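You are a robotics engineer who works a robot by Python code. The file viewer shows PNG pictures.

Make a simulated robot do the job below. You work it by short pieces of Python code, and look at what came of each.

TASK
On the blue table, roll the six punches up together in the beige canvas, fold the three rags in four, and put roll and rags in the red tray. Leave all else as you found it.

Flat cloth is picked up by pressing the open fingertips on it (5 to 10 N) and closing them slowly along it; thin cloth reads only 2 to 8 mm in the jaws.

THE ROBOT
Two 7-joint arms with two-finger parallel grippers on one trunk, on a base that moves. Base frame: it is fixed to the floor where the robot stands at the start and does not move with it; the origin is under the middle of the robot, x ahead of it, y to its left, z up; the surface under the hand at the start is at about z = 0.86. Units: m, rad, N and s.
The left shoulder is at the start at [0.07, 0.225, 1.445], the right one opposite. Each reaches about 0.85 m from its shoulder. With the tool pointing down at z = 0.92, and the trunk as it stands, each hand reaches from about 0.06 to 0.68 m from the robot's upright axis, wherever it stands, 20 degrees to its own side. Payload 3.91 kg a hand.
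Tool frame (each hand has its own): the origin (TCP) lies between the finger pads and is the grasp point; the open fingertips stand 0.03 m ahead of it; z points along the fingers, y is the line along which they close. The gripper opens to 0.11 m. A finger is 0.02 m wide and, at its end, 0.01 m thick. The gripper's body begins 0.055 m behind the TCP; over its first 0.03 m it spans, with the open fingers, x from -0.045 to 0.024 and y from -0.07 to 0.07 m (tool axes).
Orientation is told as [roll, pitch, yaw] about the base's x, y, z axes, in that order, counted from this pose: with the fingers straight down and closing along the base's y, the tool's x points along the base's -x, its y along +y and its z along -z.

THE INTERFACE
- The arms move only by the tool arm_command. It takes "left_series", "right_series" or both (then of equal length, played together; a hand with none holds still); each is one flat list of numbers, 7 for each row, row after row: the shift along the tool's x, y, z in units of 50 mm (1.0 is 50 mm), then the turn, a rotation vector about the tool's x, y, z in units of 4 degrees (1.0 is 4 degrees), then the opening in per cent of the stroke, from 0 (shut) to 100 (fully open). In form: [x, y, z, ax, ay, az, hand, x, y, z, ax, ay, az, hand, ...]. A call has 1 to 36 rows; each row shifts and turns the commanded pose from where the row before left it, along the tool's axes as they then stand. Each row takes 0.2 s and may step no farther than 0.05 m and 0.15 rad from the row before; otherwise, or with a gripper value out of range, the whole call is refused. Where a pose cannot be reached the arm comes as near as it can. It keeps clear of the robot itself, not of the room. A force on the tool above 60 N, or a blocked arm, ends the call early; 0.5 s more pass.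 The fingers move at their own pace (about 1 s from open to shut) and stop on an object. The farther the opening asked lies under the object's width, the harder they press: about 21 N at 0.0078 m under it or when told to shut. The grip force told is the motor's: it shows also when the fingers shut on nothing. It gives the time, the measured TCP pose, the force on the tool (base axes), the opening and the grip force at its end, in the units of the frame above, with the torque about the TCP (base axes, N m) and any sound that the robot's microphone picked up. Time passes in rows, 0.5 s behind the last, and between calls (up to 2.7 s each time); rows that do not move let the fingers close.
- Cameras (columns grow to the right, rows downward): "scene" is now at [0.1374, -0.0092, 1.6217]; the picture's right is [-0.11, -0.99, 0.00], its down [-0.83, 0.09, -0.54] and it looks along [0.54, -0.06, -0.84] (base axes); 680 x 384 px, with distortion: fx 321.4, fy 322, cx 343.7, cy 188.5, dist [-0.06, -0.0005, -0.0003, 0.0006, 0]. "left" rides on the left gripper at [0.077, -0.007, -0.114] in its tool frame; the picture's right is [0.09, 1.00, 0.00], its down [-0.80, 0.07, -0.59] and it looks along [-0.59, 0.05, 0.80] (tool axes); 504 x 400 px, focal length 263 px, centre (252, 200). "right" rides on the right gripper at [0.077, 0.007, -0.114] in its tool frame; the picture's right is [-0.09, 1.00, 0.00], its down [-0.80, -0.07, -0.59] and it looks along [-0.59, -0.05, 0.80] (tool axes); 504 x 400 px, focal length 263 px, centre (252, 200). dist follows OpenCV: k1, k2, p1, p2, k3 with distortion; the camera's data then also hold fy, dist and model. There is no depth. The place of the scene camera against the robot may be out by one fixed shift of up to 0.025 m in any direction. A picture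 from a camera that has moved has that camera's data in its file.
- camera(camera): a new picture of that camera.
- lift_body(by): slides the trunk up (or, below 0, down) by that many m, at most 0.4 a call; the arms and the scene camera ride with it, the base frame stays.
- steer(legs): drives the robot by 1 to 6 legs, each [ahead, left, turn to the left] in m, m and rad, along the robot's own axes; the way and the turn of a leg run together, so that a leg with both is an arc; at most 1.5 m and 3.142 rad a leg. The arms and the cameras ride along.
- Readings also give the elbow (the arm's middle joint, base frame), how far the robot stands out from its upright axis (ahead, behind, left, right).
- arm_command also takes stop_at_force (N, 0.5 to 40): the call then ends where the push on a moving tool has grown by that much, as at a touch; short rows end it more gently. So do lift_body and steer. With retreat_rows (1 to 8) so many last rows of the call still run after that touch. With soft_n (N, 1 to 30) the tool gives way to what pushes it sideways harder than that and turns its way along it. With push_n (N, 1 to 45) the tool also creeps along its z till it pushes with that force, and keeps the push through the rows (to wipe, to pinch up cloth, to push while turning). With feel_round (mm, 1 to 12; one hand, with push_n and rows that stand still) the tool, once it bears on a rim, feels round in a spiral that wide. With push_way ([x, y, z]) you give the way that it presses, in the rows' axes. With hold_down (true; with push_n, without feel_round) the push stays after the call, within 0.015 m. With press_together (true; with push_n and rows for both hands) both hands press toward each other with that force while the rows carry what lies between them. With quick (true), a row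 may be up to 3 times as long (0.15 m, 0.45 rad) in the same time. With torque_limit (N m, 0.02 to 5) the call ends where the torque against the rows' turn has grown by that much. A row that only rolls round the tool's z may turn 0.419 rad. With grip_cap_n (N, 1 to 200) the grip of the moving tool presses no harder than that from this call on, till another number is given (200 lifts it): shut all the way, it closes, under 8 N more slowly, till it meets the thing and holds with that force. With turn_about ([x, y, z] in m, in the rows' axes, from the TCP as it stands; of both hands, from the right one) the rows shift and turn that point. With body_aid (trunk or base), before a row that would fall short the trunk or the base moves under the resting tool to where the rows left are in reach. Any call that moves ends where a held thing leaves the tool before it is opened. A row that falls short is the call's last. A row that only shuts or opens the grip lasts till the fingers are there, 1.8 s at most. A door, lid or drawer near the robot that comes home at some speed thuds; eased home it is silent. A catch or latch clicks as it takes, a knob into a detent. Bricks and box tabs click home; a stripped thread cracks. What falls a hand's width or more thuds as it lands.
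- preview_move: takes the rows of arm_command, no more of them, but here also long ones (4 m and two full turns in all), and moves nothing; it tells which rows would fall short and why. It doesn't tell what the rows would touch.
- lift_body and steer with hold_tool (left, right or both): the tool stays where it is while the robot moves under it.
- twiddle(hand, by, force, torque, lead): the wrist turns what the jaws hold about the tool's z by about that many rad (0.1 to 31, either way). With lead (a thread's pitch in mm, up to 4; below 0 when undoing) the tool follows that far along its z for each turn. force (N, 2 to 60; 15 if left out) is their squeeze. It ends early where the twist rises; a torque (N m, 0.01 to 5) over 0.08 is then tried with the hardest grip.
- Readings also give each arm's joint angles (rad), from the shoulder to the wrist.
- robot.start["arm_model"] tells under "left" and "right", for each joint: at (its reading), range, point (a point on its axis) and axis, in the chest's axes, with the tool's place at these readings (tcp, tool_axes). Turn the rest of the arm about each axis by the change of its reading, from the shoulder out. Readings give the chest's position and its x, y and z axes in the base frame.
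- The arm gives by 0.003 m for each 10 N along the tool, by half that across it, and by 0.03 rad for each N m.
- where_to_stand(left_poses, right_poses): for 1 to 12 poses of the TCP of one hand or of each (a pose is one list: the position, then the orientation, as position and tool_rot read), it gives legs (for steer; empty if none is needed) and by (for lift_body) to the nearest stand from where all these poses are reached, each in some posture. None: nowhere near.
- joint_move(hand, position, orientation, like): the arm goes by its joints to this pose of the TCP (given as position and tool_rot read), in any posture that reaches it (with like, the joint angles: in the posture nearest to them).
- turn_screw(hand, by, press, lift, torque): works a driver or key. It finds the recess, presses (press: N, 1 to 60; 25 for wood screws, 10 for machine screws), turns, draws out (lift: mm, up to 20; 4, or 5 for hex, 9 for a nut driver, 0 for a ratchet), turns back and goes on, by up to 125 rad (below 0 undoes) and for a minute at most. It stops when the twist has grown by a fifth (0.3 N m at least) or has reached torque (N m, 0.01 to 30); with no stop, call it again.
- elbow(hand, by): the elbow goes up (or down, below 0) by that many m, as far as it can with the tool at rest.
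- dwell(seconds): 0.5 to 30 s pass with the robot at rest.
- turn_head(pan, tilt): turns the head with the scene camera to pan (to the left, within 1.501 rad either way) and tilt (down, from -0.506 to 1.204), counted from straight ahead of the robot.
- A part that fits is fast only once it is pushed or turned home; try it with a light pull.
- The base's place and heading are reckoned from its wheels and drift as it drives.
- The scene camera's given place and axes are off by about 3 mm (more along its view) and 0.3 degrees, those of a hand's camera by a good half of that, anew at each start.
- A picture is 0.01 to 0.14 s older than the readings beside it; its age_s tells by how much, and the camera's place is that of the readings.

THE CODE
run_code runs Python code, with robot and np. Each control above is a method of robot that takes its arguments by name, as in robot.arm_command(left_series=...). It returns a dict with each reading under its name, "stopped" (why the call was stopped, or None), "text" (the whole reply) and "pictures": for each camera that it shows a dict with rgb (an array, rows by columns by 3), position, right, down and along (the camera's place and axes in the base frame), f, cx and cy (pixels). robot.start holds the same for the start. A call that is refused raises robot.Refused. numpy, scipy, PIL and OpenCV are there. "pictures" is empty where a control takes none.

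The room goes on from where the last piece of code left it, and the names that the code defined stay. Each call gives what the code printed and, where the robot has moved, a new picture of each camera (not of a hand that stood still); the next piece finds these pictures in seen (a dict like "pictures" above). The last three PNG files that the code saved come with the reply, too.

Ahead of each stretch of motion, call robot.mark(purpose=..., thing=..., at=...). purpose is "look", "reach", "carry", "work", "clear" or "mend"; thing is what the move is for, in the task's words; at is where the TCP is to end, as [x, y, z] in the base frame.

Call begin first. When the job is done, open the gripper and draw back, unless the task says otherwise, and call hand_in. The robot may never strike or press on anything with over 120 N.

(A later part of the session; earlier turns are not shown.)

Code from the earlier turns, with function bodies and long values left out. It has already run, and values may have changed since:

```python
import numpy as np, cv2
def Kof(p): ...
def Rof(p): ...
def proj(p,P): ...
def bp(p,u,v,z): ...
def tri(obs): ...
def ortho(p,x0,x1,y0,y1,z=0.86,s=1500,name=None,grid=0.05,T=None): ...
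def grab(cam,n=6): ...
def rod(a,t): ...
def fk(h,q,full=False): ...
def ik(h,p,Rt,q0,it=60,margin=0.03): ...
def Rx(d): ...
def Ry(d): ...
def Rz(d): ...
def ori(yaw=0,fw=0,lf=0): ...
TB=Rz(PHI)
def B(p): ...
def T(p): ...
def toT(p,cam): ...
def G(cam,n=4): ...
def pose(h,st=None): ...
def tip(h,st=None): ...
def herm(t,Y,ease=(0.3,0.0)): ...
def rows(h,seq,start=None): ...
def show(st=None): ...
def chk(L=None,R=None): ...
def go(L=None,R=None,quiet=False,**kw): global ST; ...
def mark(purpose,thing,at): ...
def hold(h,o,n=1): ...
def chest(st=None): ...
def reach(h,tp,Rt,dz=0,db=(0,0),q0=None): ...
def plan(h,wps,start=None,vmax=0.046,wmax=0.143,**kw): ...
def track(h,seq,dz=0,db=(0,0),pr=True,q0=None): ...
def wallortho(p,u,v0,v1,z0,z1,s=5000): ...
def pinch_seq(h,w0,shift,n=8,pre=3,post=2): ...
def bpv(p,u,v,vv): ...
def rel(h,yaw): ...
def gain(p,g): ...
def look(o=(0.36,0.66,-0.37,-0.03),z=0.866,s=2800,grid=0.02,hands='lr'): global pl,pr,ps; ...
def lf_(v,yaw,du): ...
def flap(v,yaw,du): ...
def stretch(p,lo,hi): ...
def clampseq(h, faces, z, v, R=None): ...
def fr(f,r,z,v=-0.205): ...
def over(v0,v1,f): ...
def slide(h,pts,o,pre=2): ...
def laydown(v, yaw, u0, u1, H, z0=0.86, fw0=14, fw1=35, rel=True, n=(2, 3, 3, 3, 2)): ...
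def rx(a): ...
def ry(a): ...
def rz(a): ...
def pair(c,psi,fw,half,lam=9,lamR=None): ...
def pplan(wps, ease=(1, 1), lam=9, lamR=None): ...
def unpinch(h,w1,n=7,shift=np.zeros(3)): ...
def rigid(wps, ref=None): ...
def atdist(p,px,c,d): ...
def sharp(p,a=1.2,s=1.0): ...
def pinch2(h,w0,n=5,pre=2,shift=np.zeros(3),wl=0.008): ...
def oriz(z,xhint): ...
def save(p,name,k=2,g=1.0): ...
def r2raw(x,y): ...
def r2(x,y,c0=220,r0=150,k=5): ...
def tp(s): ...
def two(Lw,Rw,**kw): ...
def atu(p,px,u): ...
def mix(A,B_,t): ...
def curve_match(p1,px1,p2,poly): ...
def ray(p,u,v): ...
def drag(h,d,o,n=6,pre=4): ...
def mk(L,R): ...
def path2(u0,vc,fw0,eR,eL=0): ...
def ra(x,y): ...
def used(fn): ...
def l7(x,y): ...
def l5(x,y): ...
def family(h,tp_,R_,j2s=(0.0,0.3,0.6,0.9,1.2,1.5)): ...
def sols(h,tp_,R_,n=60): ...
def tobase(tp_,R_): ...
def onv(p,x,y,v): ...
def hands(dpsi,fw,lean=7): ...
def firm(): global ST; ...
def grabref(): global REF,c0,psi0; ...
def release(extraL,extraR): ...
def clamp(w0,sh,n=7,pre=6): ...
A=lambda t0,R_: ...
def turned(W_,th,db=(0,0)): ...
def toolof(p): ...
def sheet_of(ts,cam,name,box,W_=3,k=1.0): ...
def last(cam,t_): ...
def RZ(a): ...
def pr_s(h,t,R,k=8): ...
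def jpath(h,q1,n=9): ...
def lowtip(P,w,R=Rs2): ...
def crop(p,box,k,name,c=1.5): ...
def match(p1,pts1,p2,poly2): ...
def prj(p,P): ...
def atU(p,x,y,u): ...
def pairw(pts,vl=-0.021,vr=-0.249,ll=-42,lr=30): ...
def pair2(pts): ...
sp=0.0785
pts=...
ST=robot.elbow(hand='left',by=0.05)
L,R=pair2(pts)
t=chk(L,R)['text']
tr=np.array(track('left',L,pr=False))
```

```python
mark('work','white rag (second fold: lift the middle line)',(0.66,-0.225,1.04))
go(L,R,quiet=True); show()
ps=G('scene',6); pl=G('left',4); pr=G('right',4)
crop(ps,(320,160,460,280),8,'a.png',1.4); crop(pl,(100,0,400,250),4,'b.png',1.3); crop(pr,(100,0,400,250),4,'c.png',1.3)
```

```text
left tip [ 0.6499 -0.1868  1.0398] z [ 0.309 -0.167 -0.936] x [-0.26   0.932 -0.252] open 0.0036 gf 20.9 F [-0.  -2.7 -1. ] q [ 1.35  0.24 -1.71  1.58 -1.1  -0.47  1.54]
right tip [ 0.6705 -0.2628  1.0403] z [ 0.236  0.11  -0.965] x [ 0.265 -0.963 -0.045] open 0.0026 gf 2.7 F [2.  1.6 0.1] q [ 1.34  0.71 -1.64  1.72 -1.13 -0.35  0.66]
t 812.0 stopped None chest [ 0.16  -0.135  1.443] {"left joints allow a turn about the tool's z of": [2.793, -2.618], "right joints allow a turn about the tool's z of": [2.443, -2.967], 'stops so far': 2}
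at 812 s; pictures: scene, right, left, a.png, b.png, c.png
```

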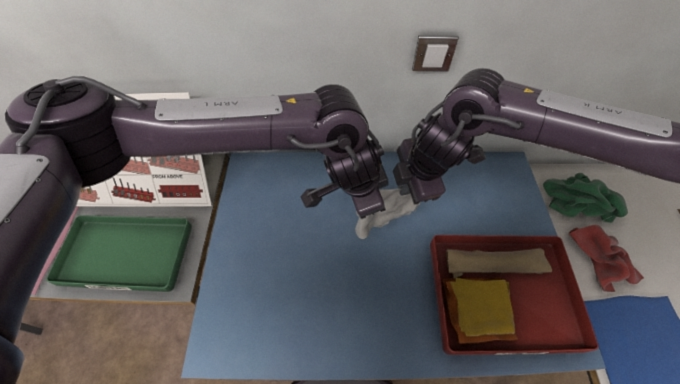

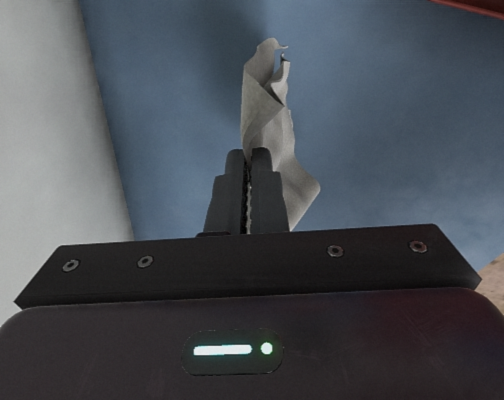

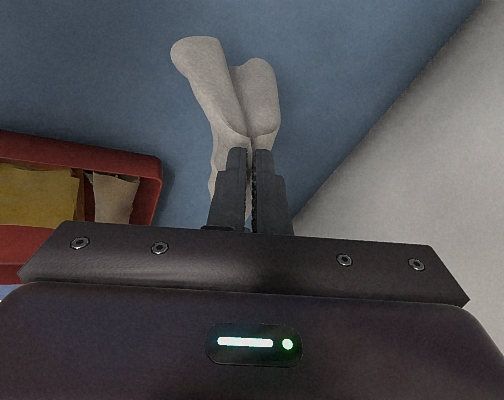

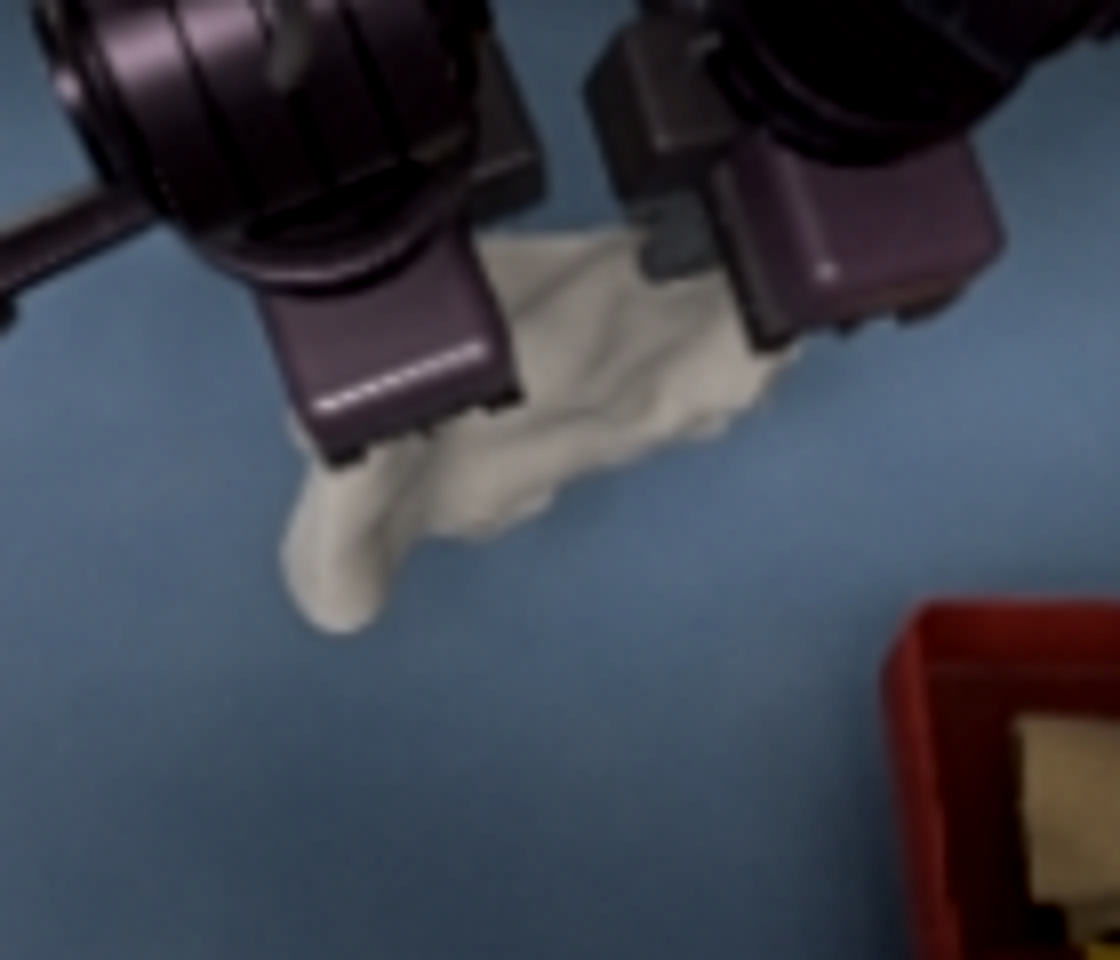

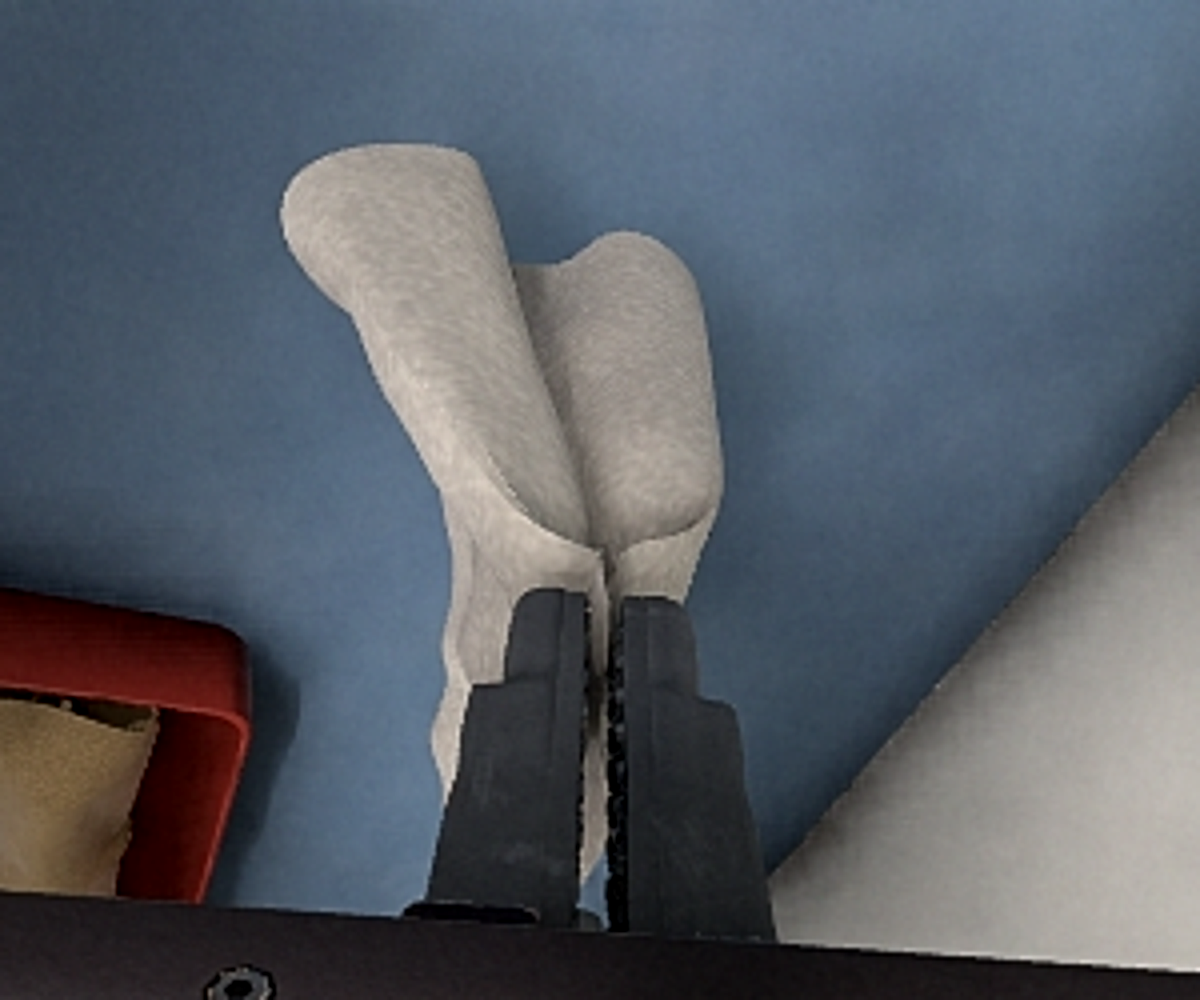

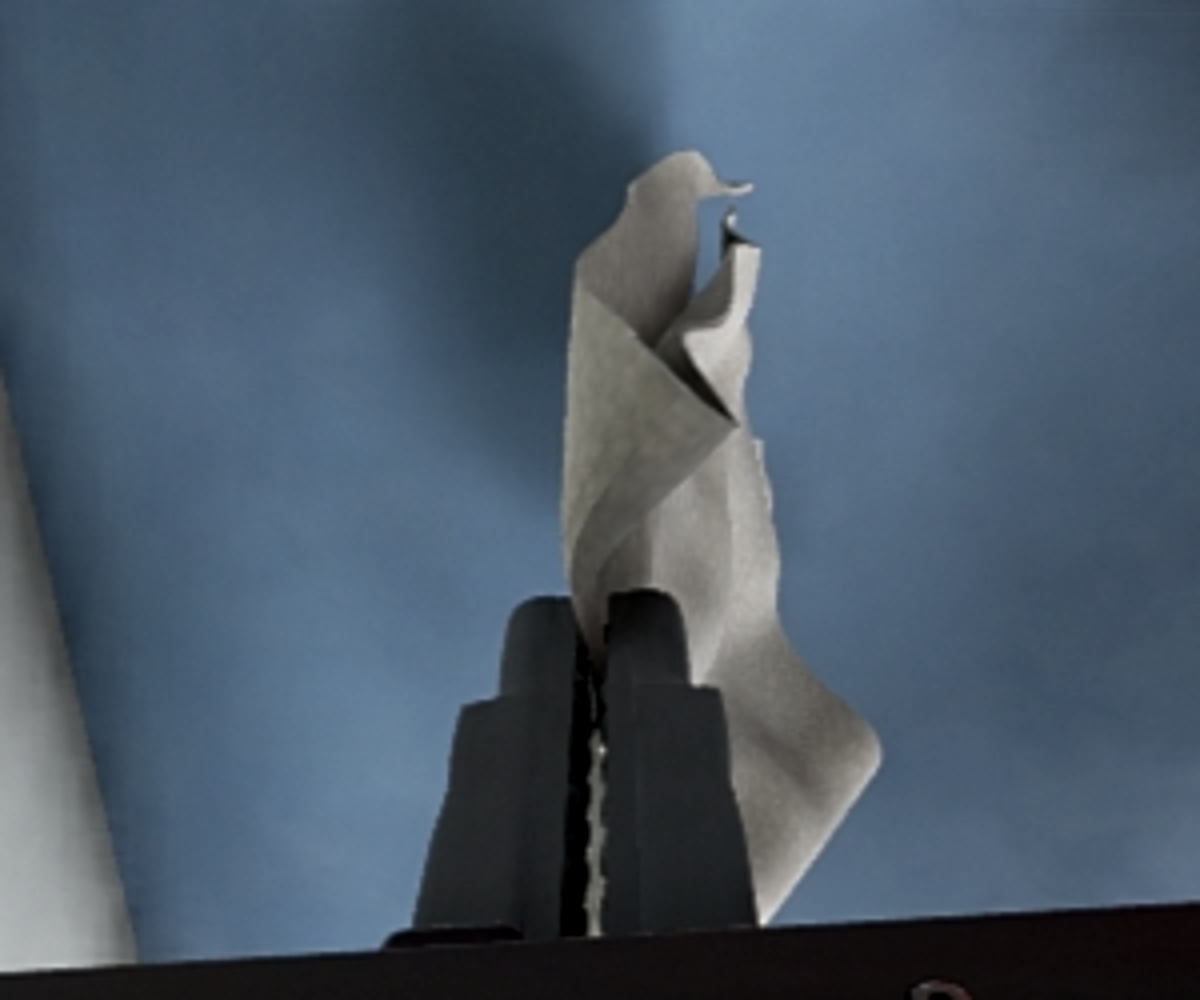

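```python
ps=G('scene',10); pl=G('left',8); pr=G('right',8)
crop(ps,(345,178,430,248),14,'a.png',1.6); crop(pr,(225,25,335,235),6,'c.png',1.5); crop(pl,(160,25,300,235),6,'b.png',1.5)
print('front tube',tri([(ps,362,239),(pl,180,50)]), tri([(ps,362,239),(pr,320,188)]))
print('cam r',np.round(TB.T@np.array(pr['position']),3),'cam l',np.round(TB.T@np.array(pl['position']),3),'cam s',np.round(TB.T@np.array(ps['position']),3))
```

```text
front tube (array([ 0.6123, -0.1829,  0.923 ]), [array([-0.,  0.]), array([0.1, 0.2])]) (array([ 0.607 , -0.1819,  0.9358]), [array([-0.1, -0.2]), array([ 0.4, -0.2])])
cam r [ 0.49  -0.556  1.175] cam l [ 0.512 -0.287  1.154] cam s [ 0.229 -0.234  1.614]
at 812 s; pictures: a.png, c.png, b.png
```

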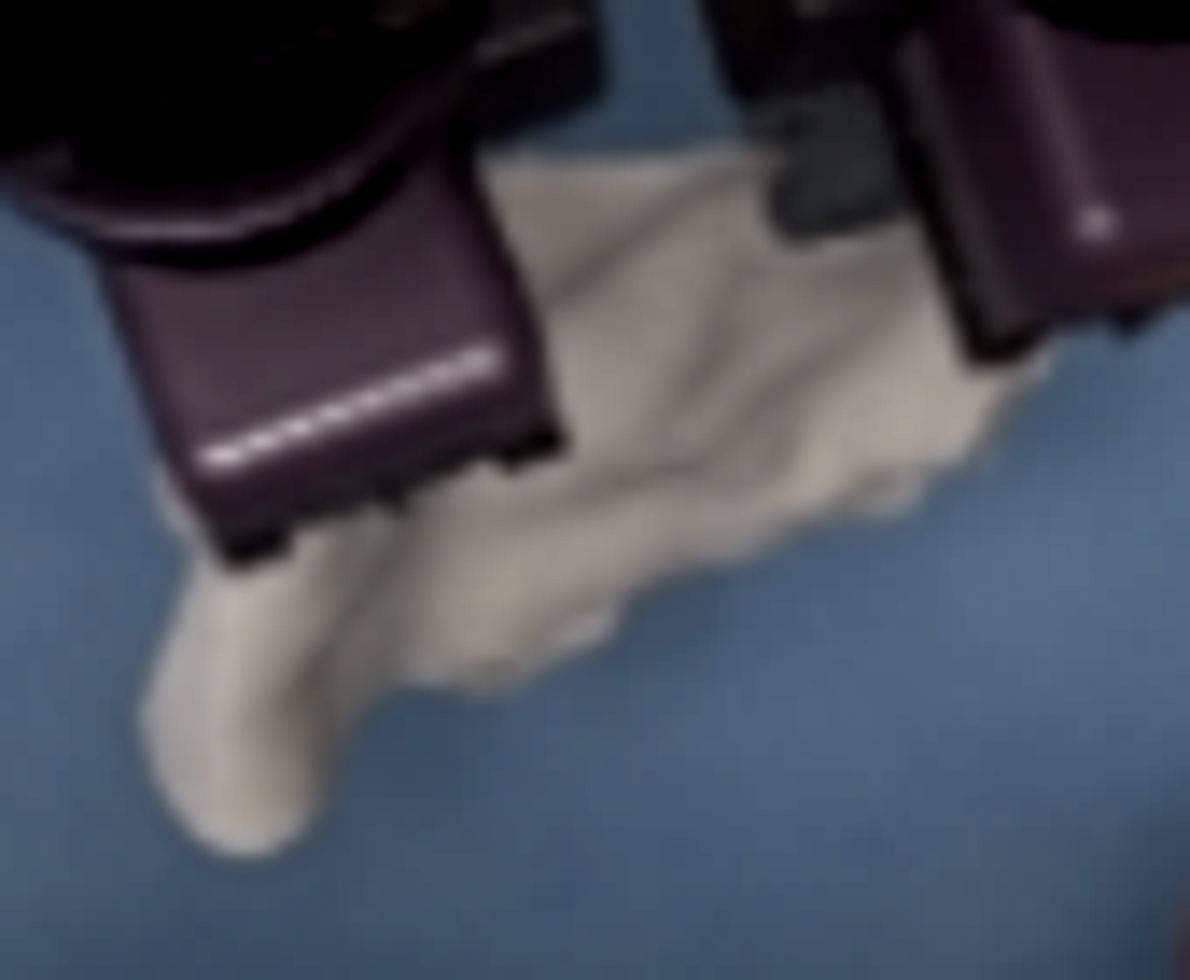

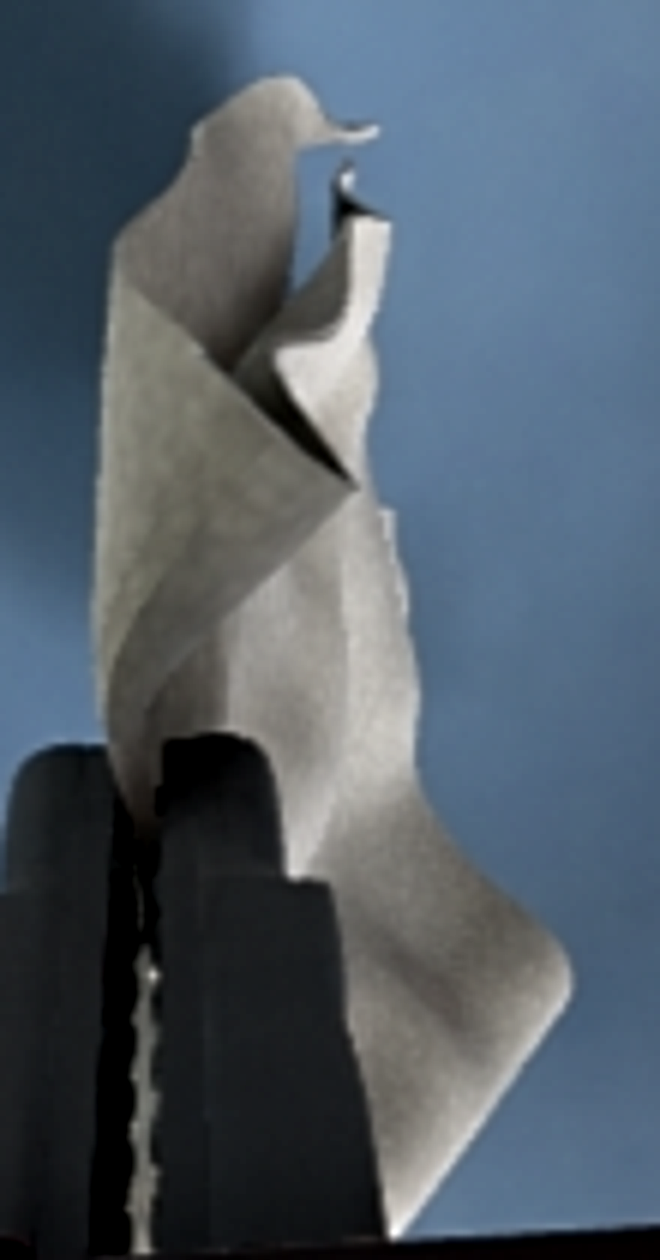

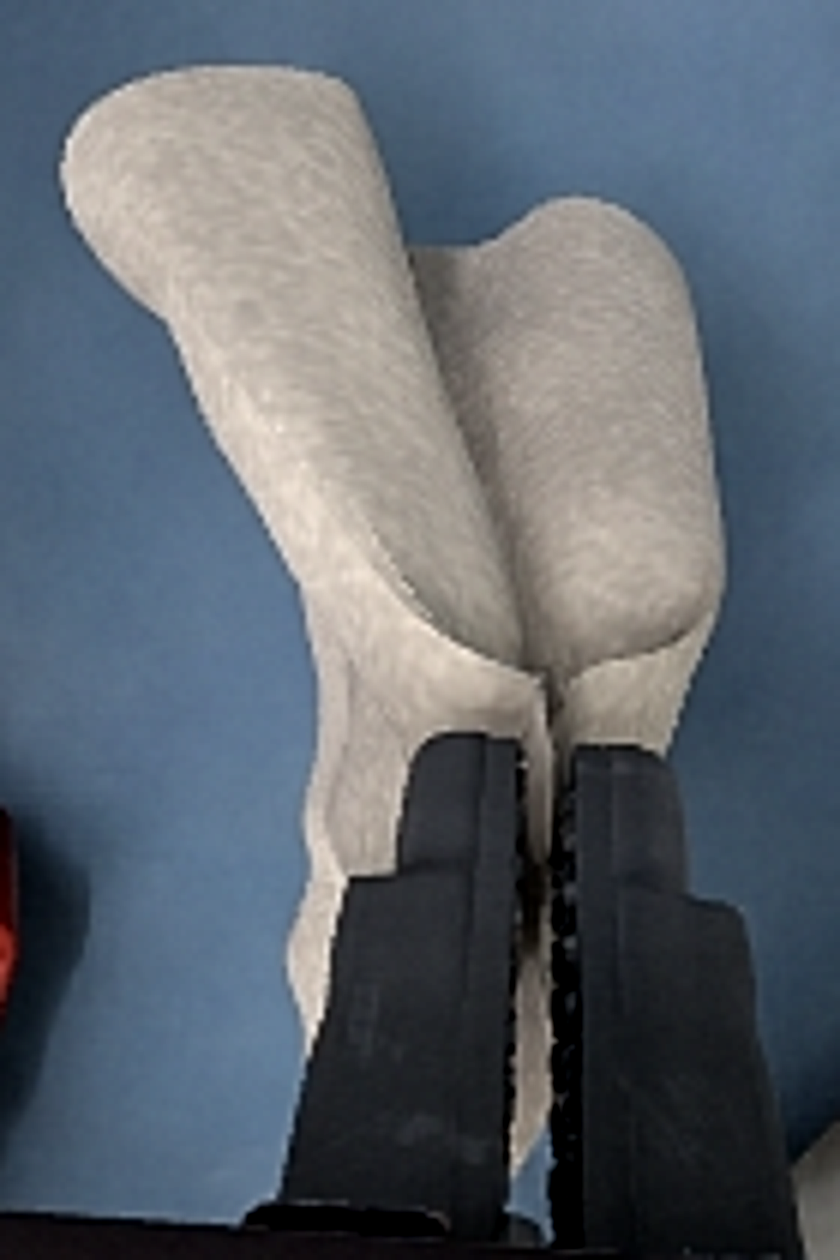

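```python
print('step1',tri([(ps,389,222),(pr,290.7,109.5)]))
print('step2',tri([(ps,410.5,214),(pr,290.7,109.5)]))
print('step2b',tri([(ps,410.5,214),(pr,287.5,86)]))
print('outer front',tri([(ps,420,203.5),(pr,283,51)]),tri([(ps,414,210.5),(pr,290,61)]))
print('back tube',tri([(ps,356,214),(pl,255,58)]))
ps_h,pl_h,pr_h=ps,pl,pr
```

```text
step1 (array([ 0.661 , -0.2501,  0.9168]), [array([-0.2, -0.3]), array([ 0.7, -0.4])])
step2 (array([ 0.6518, -0.2843,  0.9867]), [array([-2.6, -3.2]), array([11.8, -6.2])])
step2b (array([ 0.6617, -0.2906,  0.9647]), [array([-1.9, -2.2]), array([ 8. , -4.7])])
outer front (array([ 0.6725, -0.3136,  0.9855]), [array([-0.4, -0.4]), array([ 1.6, -1.1])]) (array([ 0.6684, -0.3034,  0.9612]), [array([-0.5, -0.5]), array([ 2. , -1.3])])
back tube (array([ 0.6753, -0.1691,  0.9253]), [array([-0.4,  0.9]), array([1.7, 2.4])])
at 812 s; pictures: none, as the robot has not moved
```

```python
def tiltw(PL,psi,fw,th,thl,oR=0,n=5,adv=0.0,sp=0.0785):
    Q=RZ(psi); PL=np.array(PL,float); a=np.radians(th)
    RLx=Q@ori(-90,fw,-14.5+thl); RRx=Q@ori(90,fw,2.5+th)
    PR=PL+Q@np.array([0,-sp*np.cos(a),-sp*np.sin(a)])+adv*RRx[:,2]
    return (PL,RLx,0,n),(PR,RRx,oR,n)
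def seqw(ws): return plan('left',[w[0] for w in ws]),plan('right',[w[1] for w in ws])
for PL,thl in [((0.62,-0.09,1.10),40),((0.60,-0.04,1.10),40),((0.60,-0.04,1.10),30)]:
    ws=[tiltw(np.array(PL)*0.5+tip('left')*0.5+[0,0,0.005],8,12,22,thl*0.45,n=6),tiltw(PL,0,8,48,thl,n=7)]
    L,R=seqw(ws); t=chk(L,R)['text']; print(PL,thl,len(L),len(R),'short' in t)
    print(np.round(np.array(track('left',L,pr=False))[[5,-1]],2)); print(np.round(np.array(track('right',R,pr=False))[[-1]],2))
```

```text
left 13 rows; max step 0.011 m 0.064 rad
right 13 rows; max step 0.011 m 0.073 rad
every row is in reach
(0.62, -0.09, 1.1) 40 13 13 False
[[ 1.5   0.14 -1.74  1.51 -1.44 -0.28  1.51  0.16]
 [ 1.82 -0.16 -2.15  1.45 -1.44  0.17  1.49  0.28]]
[[ 0.95  0.85 -1.47  1.74 -0.55  0.11  0.73  0.  ]]
left 13 rows; max step 0.015 m 0.064 rad
right 13 rows; max step 0.016 m 0.073 rad
every row is in reach
(0.6, -0.04, 1.1) 40 13 13 False
[[ 1.5   0.22 -1.75  1.61 -1.44 -0.29  1.53  0.2 ]
 [ 1.84  0.01 -2.14  1.67 -1.44  0.09  1.55  0.24]]
[[ 0.93  0.75 -1.48  1.78 -0.52 -0.01  0.78  0.  ]]
left 13 rows; max step 0.015 m 0.051 rad
right 13 rows; max step 0.016 m 0.073 rad
every row is in reach
(0.6, -0.04, 1.1) 30 13 13 False
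[[ 1.47  0.3  -1.71  1.68 -1.38 -0.32  1.51  0.26]
 [ 1.75  0.24 -1.98  1.77 -1.44 -0.06  1.49  0.2 ]]
[[ 0.93  0.75 -1.48  1.78 -0.52 -0.01  0.78  0.  ]]
at 812 s; pictures: scene
```

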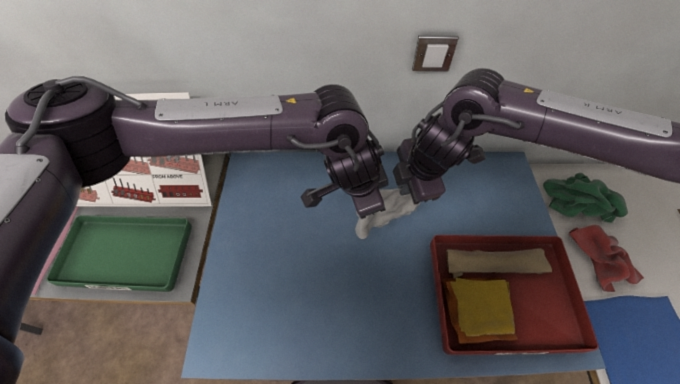

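```python
PL=np.array((0.62,-0.08,1.09)); thl=38
ws=[tiltw(PL*0.5+tip('left')*0.5+[0,0,0.005],8,12,22,thl*0.45,n=6,sp=0.0765),tiltw(PL,0,8,48,thl,n=7,sp=0.0745)]
L,R=seqw(ws)
mark('mend','white rag (let the inner layer swing back)',PL)
go(L,R,quiet=True); show()
ps=G('scene',8); pl=G('left',6); pr=G('right',6)
crop(ps,(270,160,430,290),7,'a.png',1.4); crop(pl,(100,0,400,250),4,'b.png',1.3); crop(pr,(100,0,400,250),4,'c.png',1.3)
```

```text
left tip [ 0.6199 -0.0799  1.0901] z [ 0.138  0.401 -0.906] x [0.    0.914 0.405] open 0.0036 gf 21.1 F [ 2.2 -0.6 -0.2] q [ 1.77 -0.08 -2.1   1.49 -1.46  0.08  1.48]
right tip [ 0.6203 -0.1307  1.0347] z [ 0.138  0.763 -0.631] x [-0.002 -0.637 -0.771] open 0.0026 gf 2.5 F [ 1.9 -1.1  1.7] q [ 0.93  0.82 -1.46  1.73 -0.54  0.08  0.73]
t 815.3 stopped None chest [ 0.159 -0.136  1.443] {"left joints allow a turn about the tool's z of": [3.316, -1.396], "right joints allow a turn about the tool's z of": [2.793, -4.189], 'stops so far': 2}
at 816 s; pictures: scene, right, left, a.png, b.png, c.png
```

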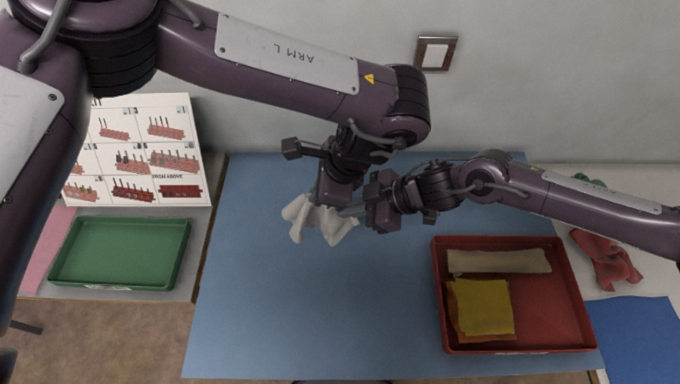

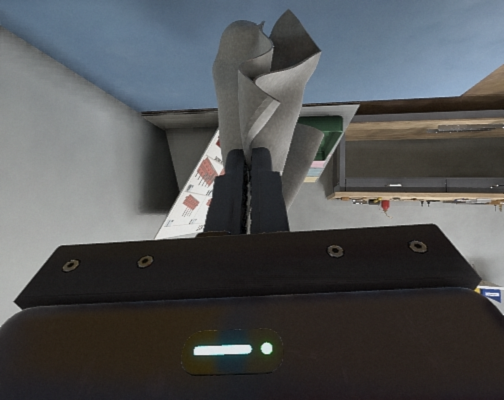

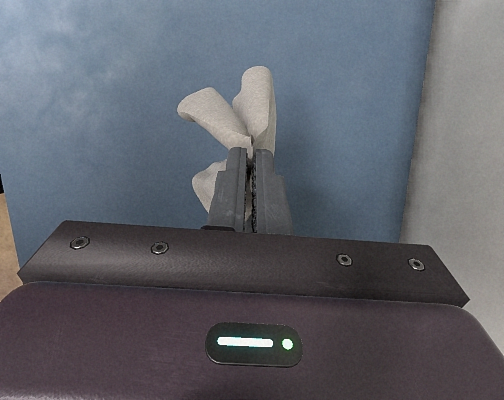

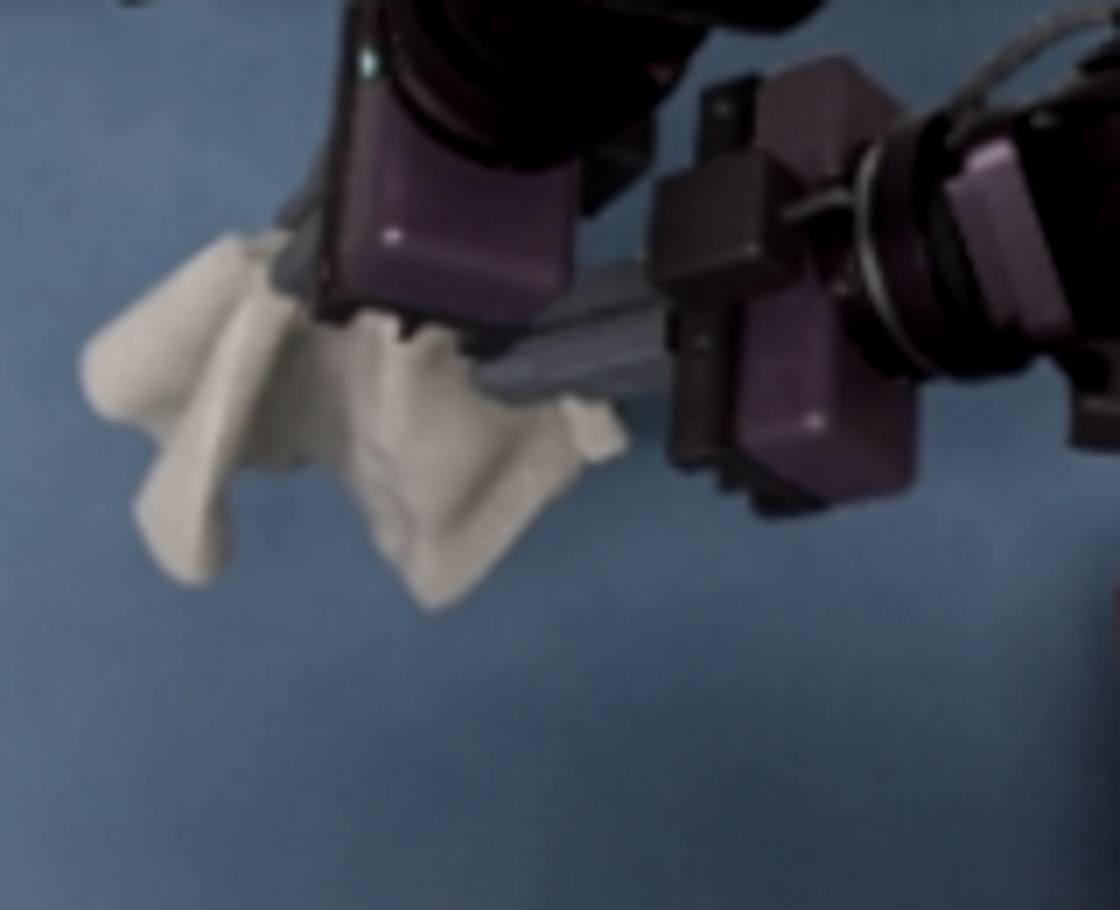

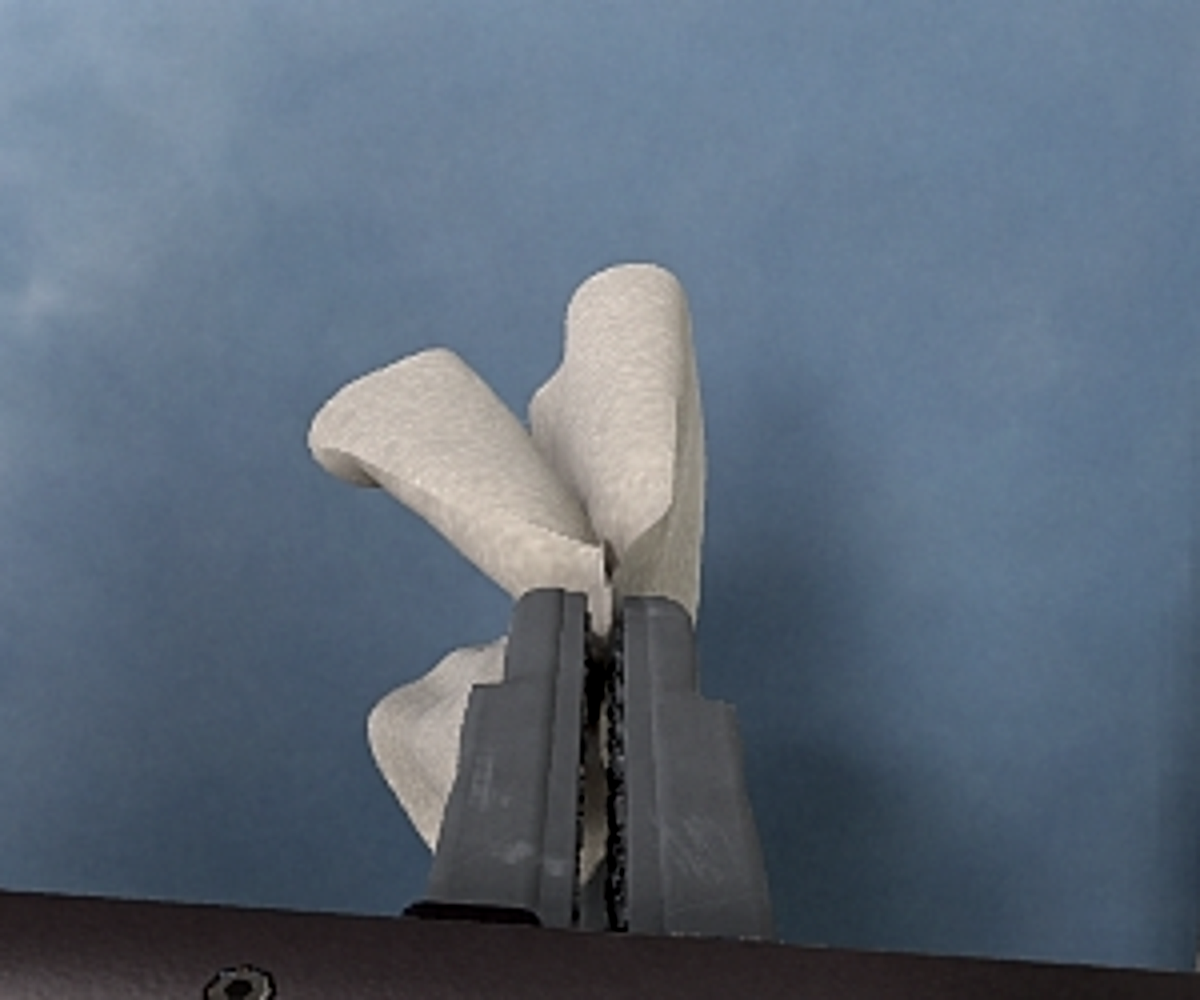

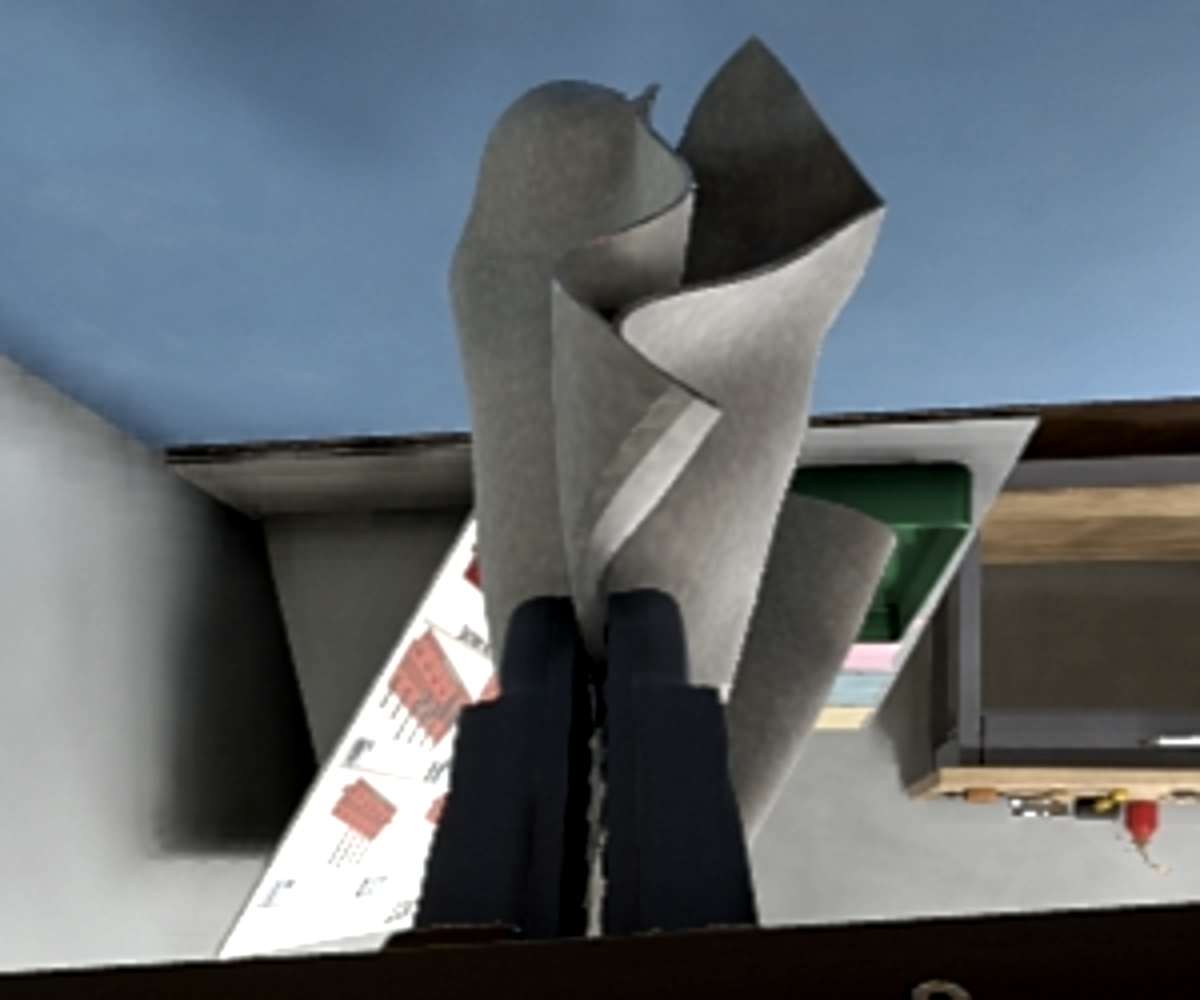

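```python
ws=[tiltw((0.655,-0.13,1.06),0,10,24,19,n=6,sp=0.0765),tiltw((0.69,-0.18,1.005),0,12,0,0,n=7,sp=0.078)]
L,R=seqw(ws); t=chk(L,R)['text']; print(len(L),len(R),'short' in t)
print(np.round(np.array(track('left',L,pr=False))[[5,-1]],2)); print(np.round(np.array(track('right',R,pr=False))[[-1]],2))
```

```text
left 13 rows; max step 0.013 m 0.059 rad
right 13 rows; max step 0.013 m 0.073 rad
every row is in reach
13 13 False
[[ 1.7   0.07 -2.06  1.48 -1.16 -0.02  1.4   0.  ]
 [ 1.52  0.16 -2.06  1.37 -0.77 -0.06  1.25  0.  ]]
[[ 1.27  0.56 -1.64  1.49 -1.15 -0.37  0.86  0.  ]]
at 816 s; pictures: scene
```

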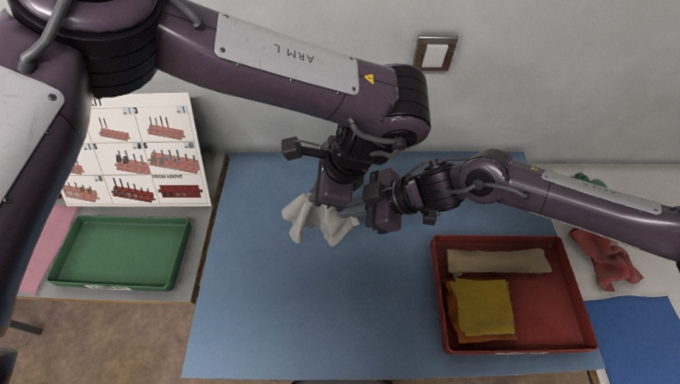

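```python
mark('mend','white rag (level it to lay it down)',(0.69,-0.22,1.005))
go(L,R,quiet=True); show()
ps=G('scene',8); pl=G('left',6); pr=G('right',6)
crop(ps,(320,160,460,280),8,'a.png',1.4); crop(pl,(100,0,400,250),4,'b.png',1.3); crop(pr,(100,0,400,250),4,'c.png',1.3)
```

```text
left tip [ 0.6907 -0.1804  1.0056] z [ 0.214 -0.246 -0.945] x [ 0.     0.968 -0.252] open 0.0036 gf 21.2 F [-0.1 -1.  -1.1] q [ 1.53  0.17 -2.07  1.39 -0.76 -0.08  1.27]
right tip [ 0.6899 -0.2574  1.0052] z [ 0.207  0.045 -0.977] x [ 0.003 -0.999 -0.045] open 0.0026 gf 2.8 F [-0.3  0.2 -0.1] q [ 1.26  0.57 -1.62  1.51 -1.16 -0.38  0.86]
t 819.5 stopped None chest [ 0.16  -0.135  1.444] {"left joints allow a turn about the tool's z of": [2.793, -2.618], "right joints allow a turn about the tool's z of": [2.443, -2.967], 'stops so far': 2}
at 820 s; pictures: scene, right, left, a.png, b.png, c.png
```

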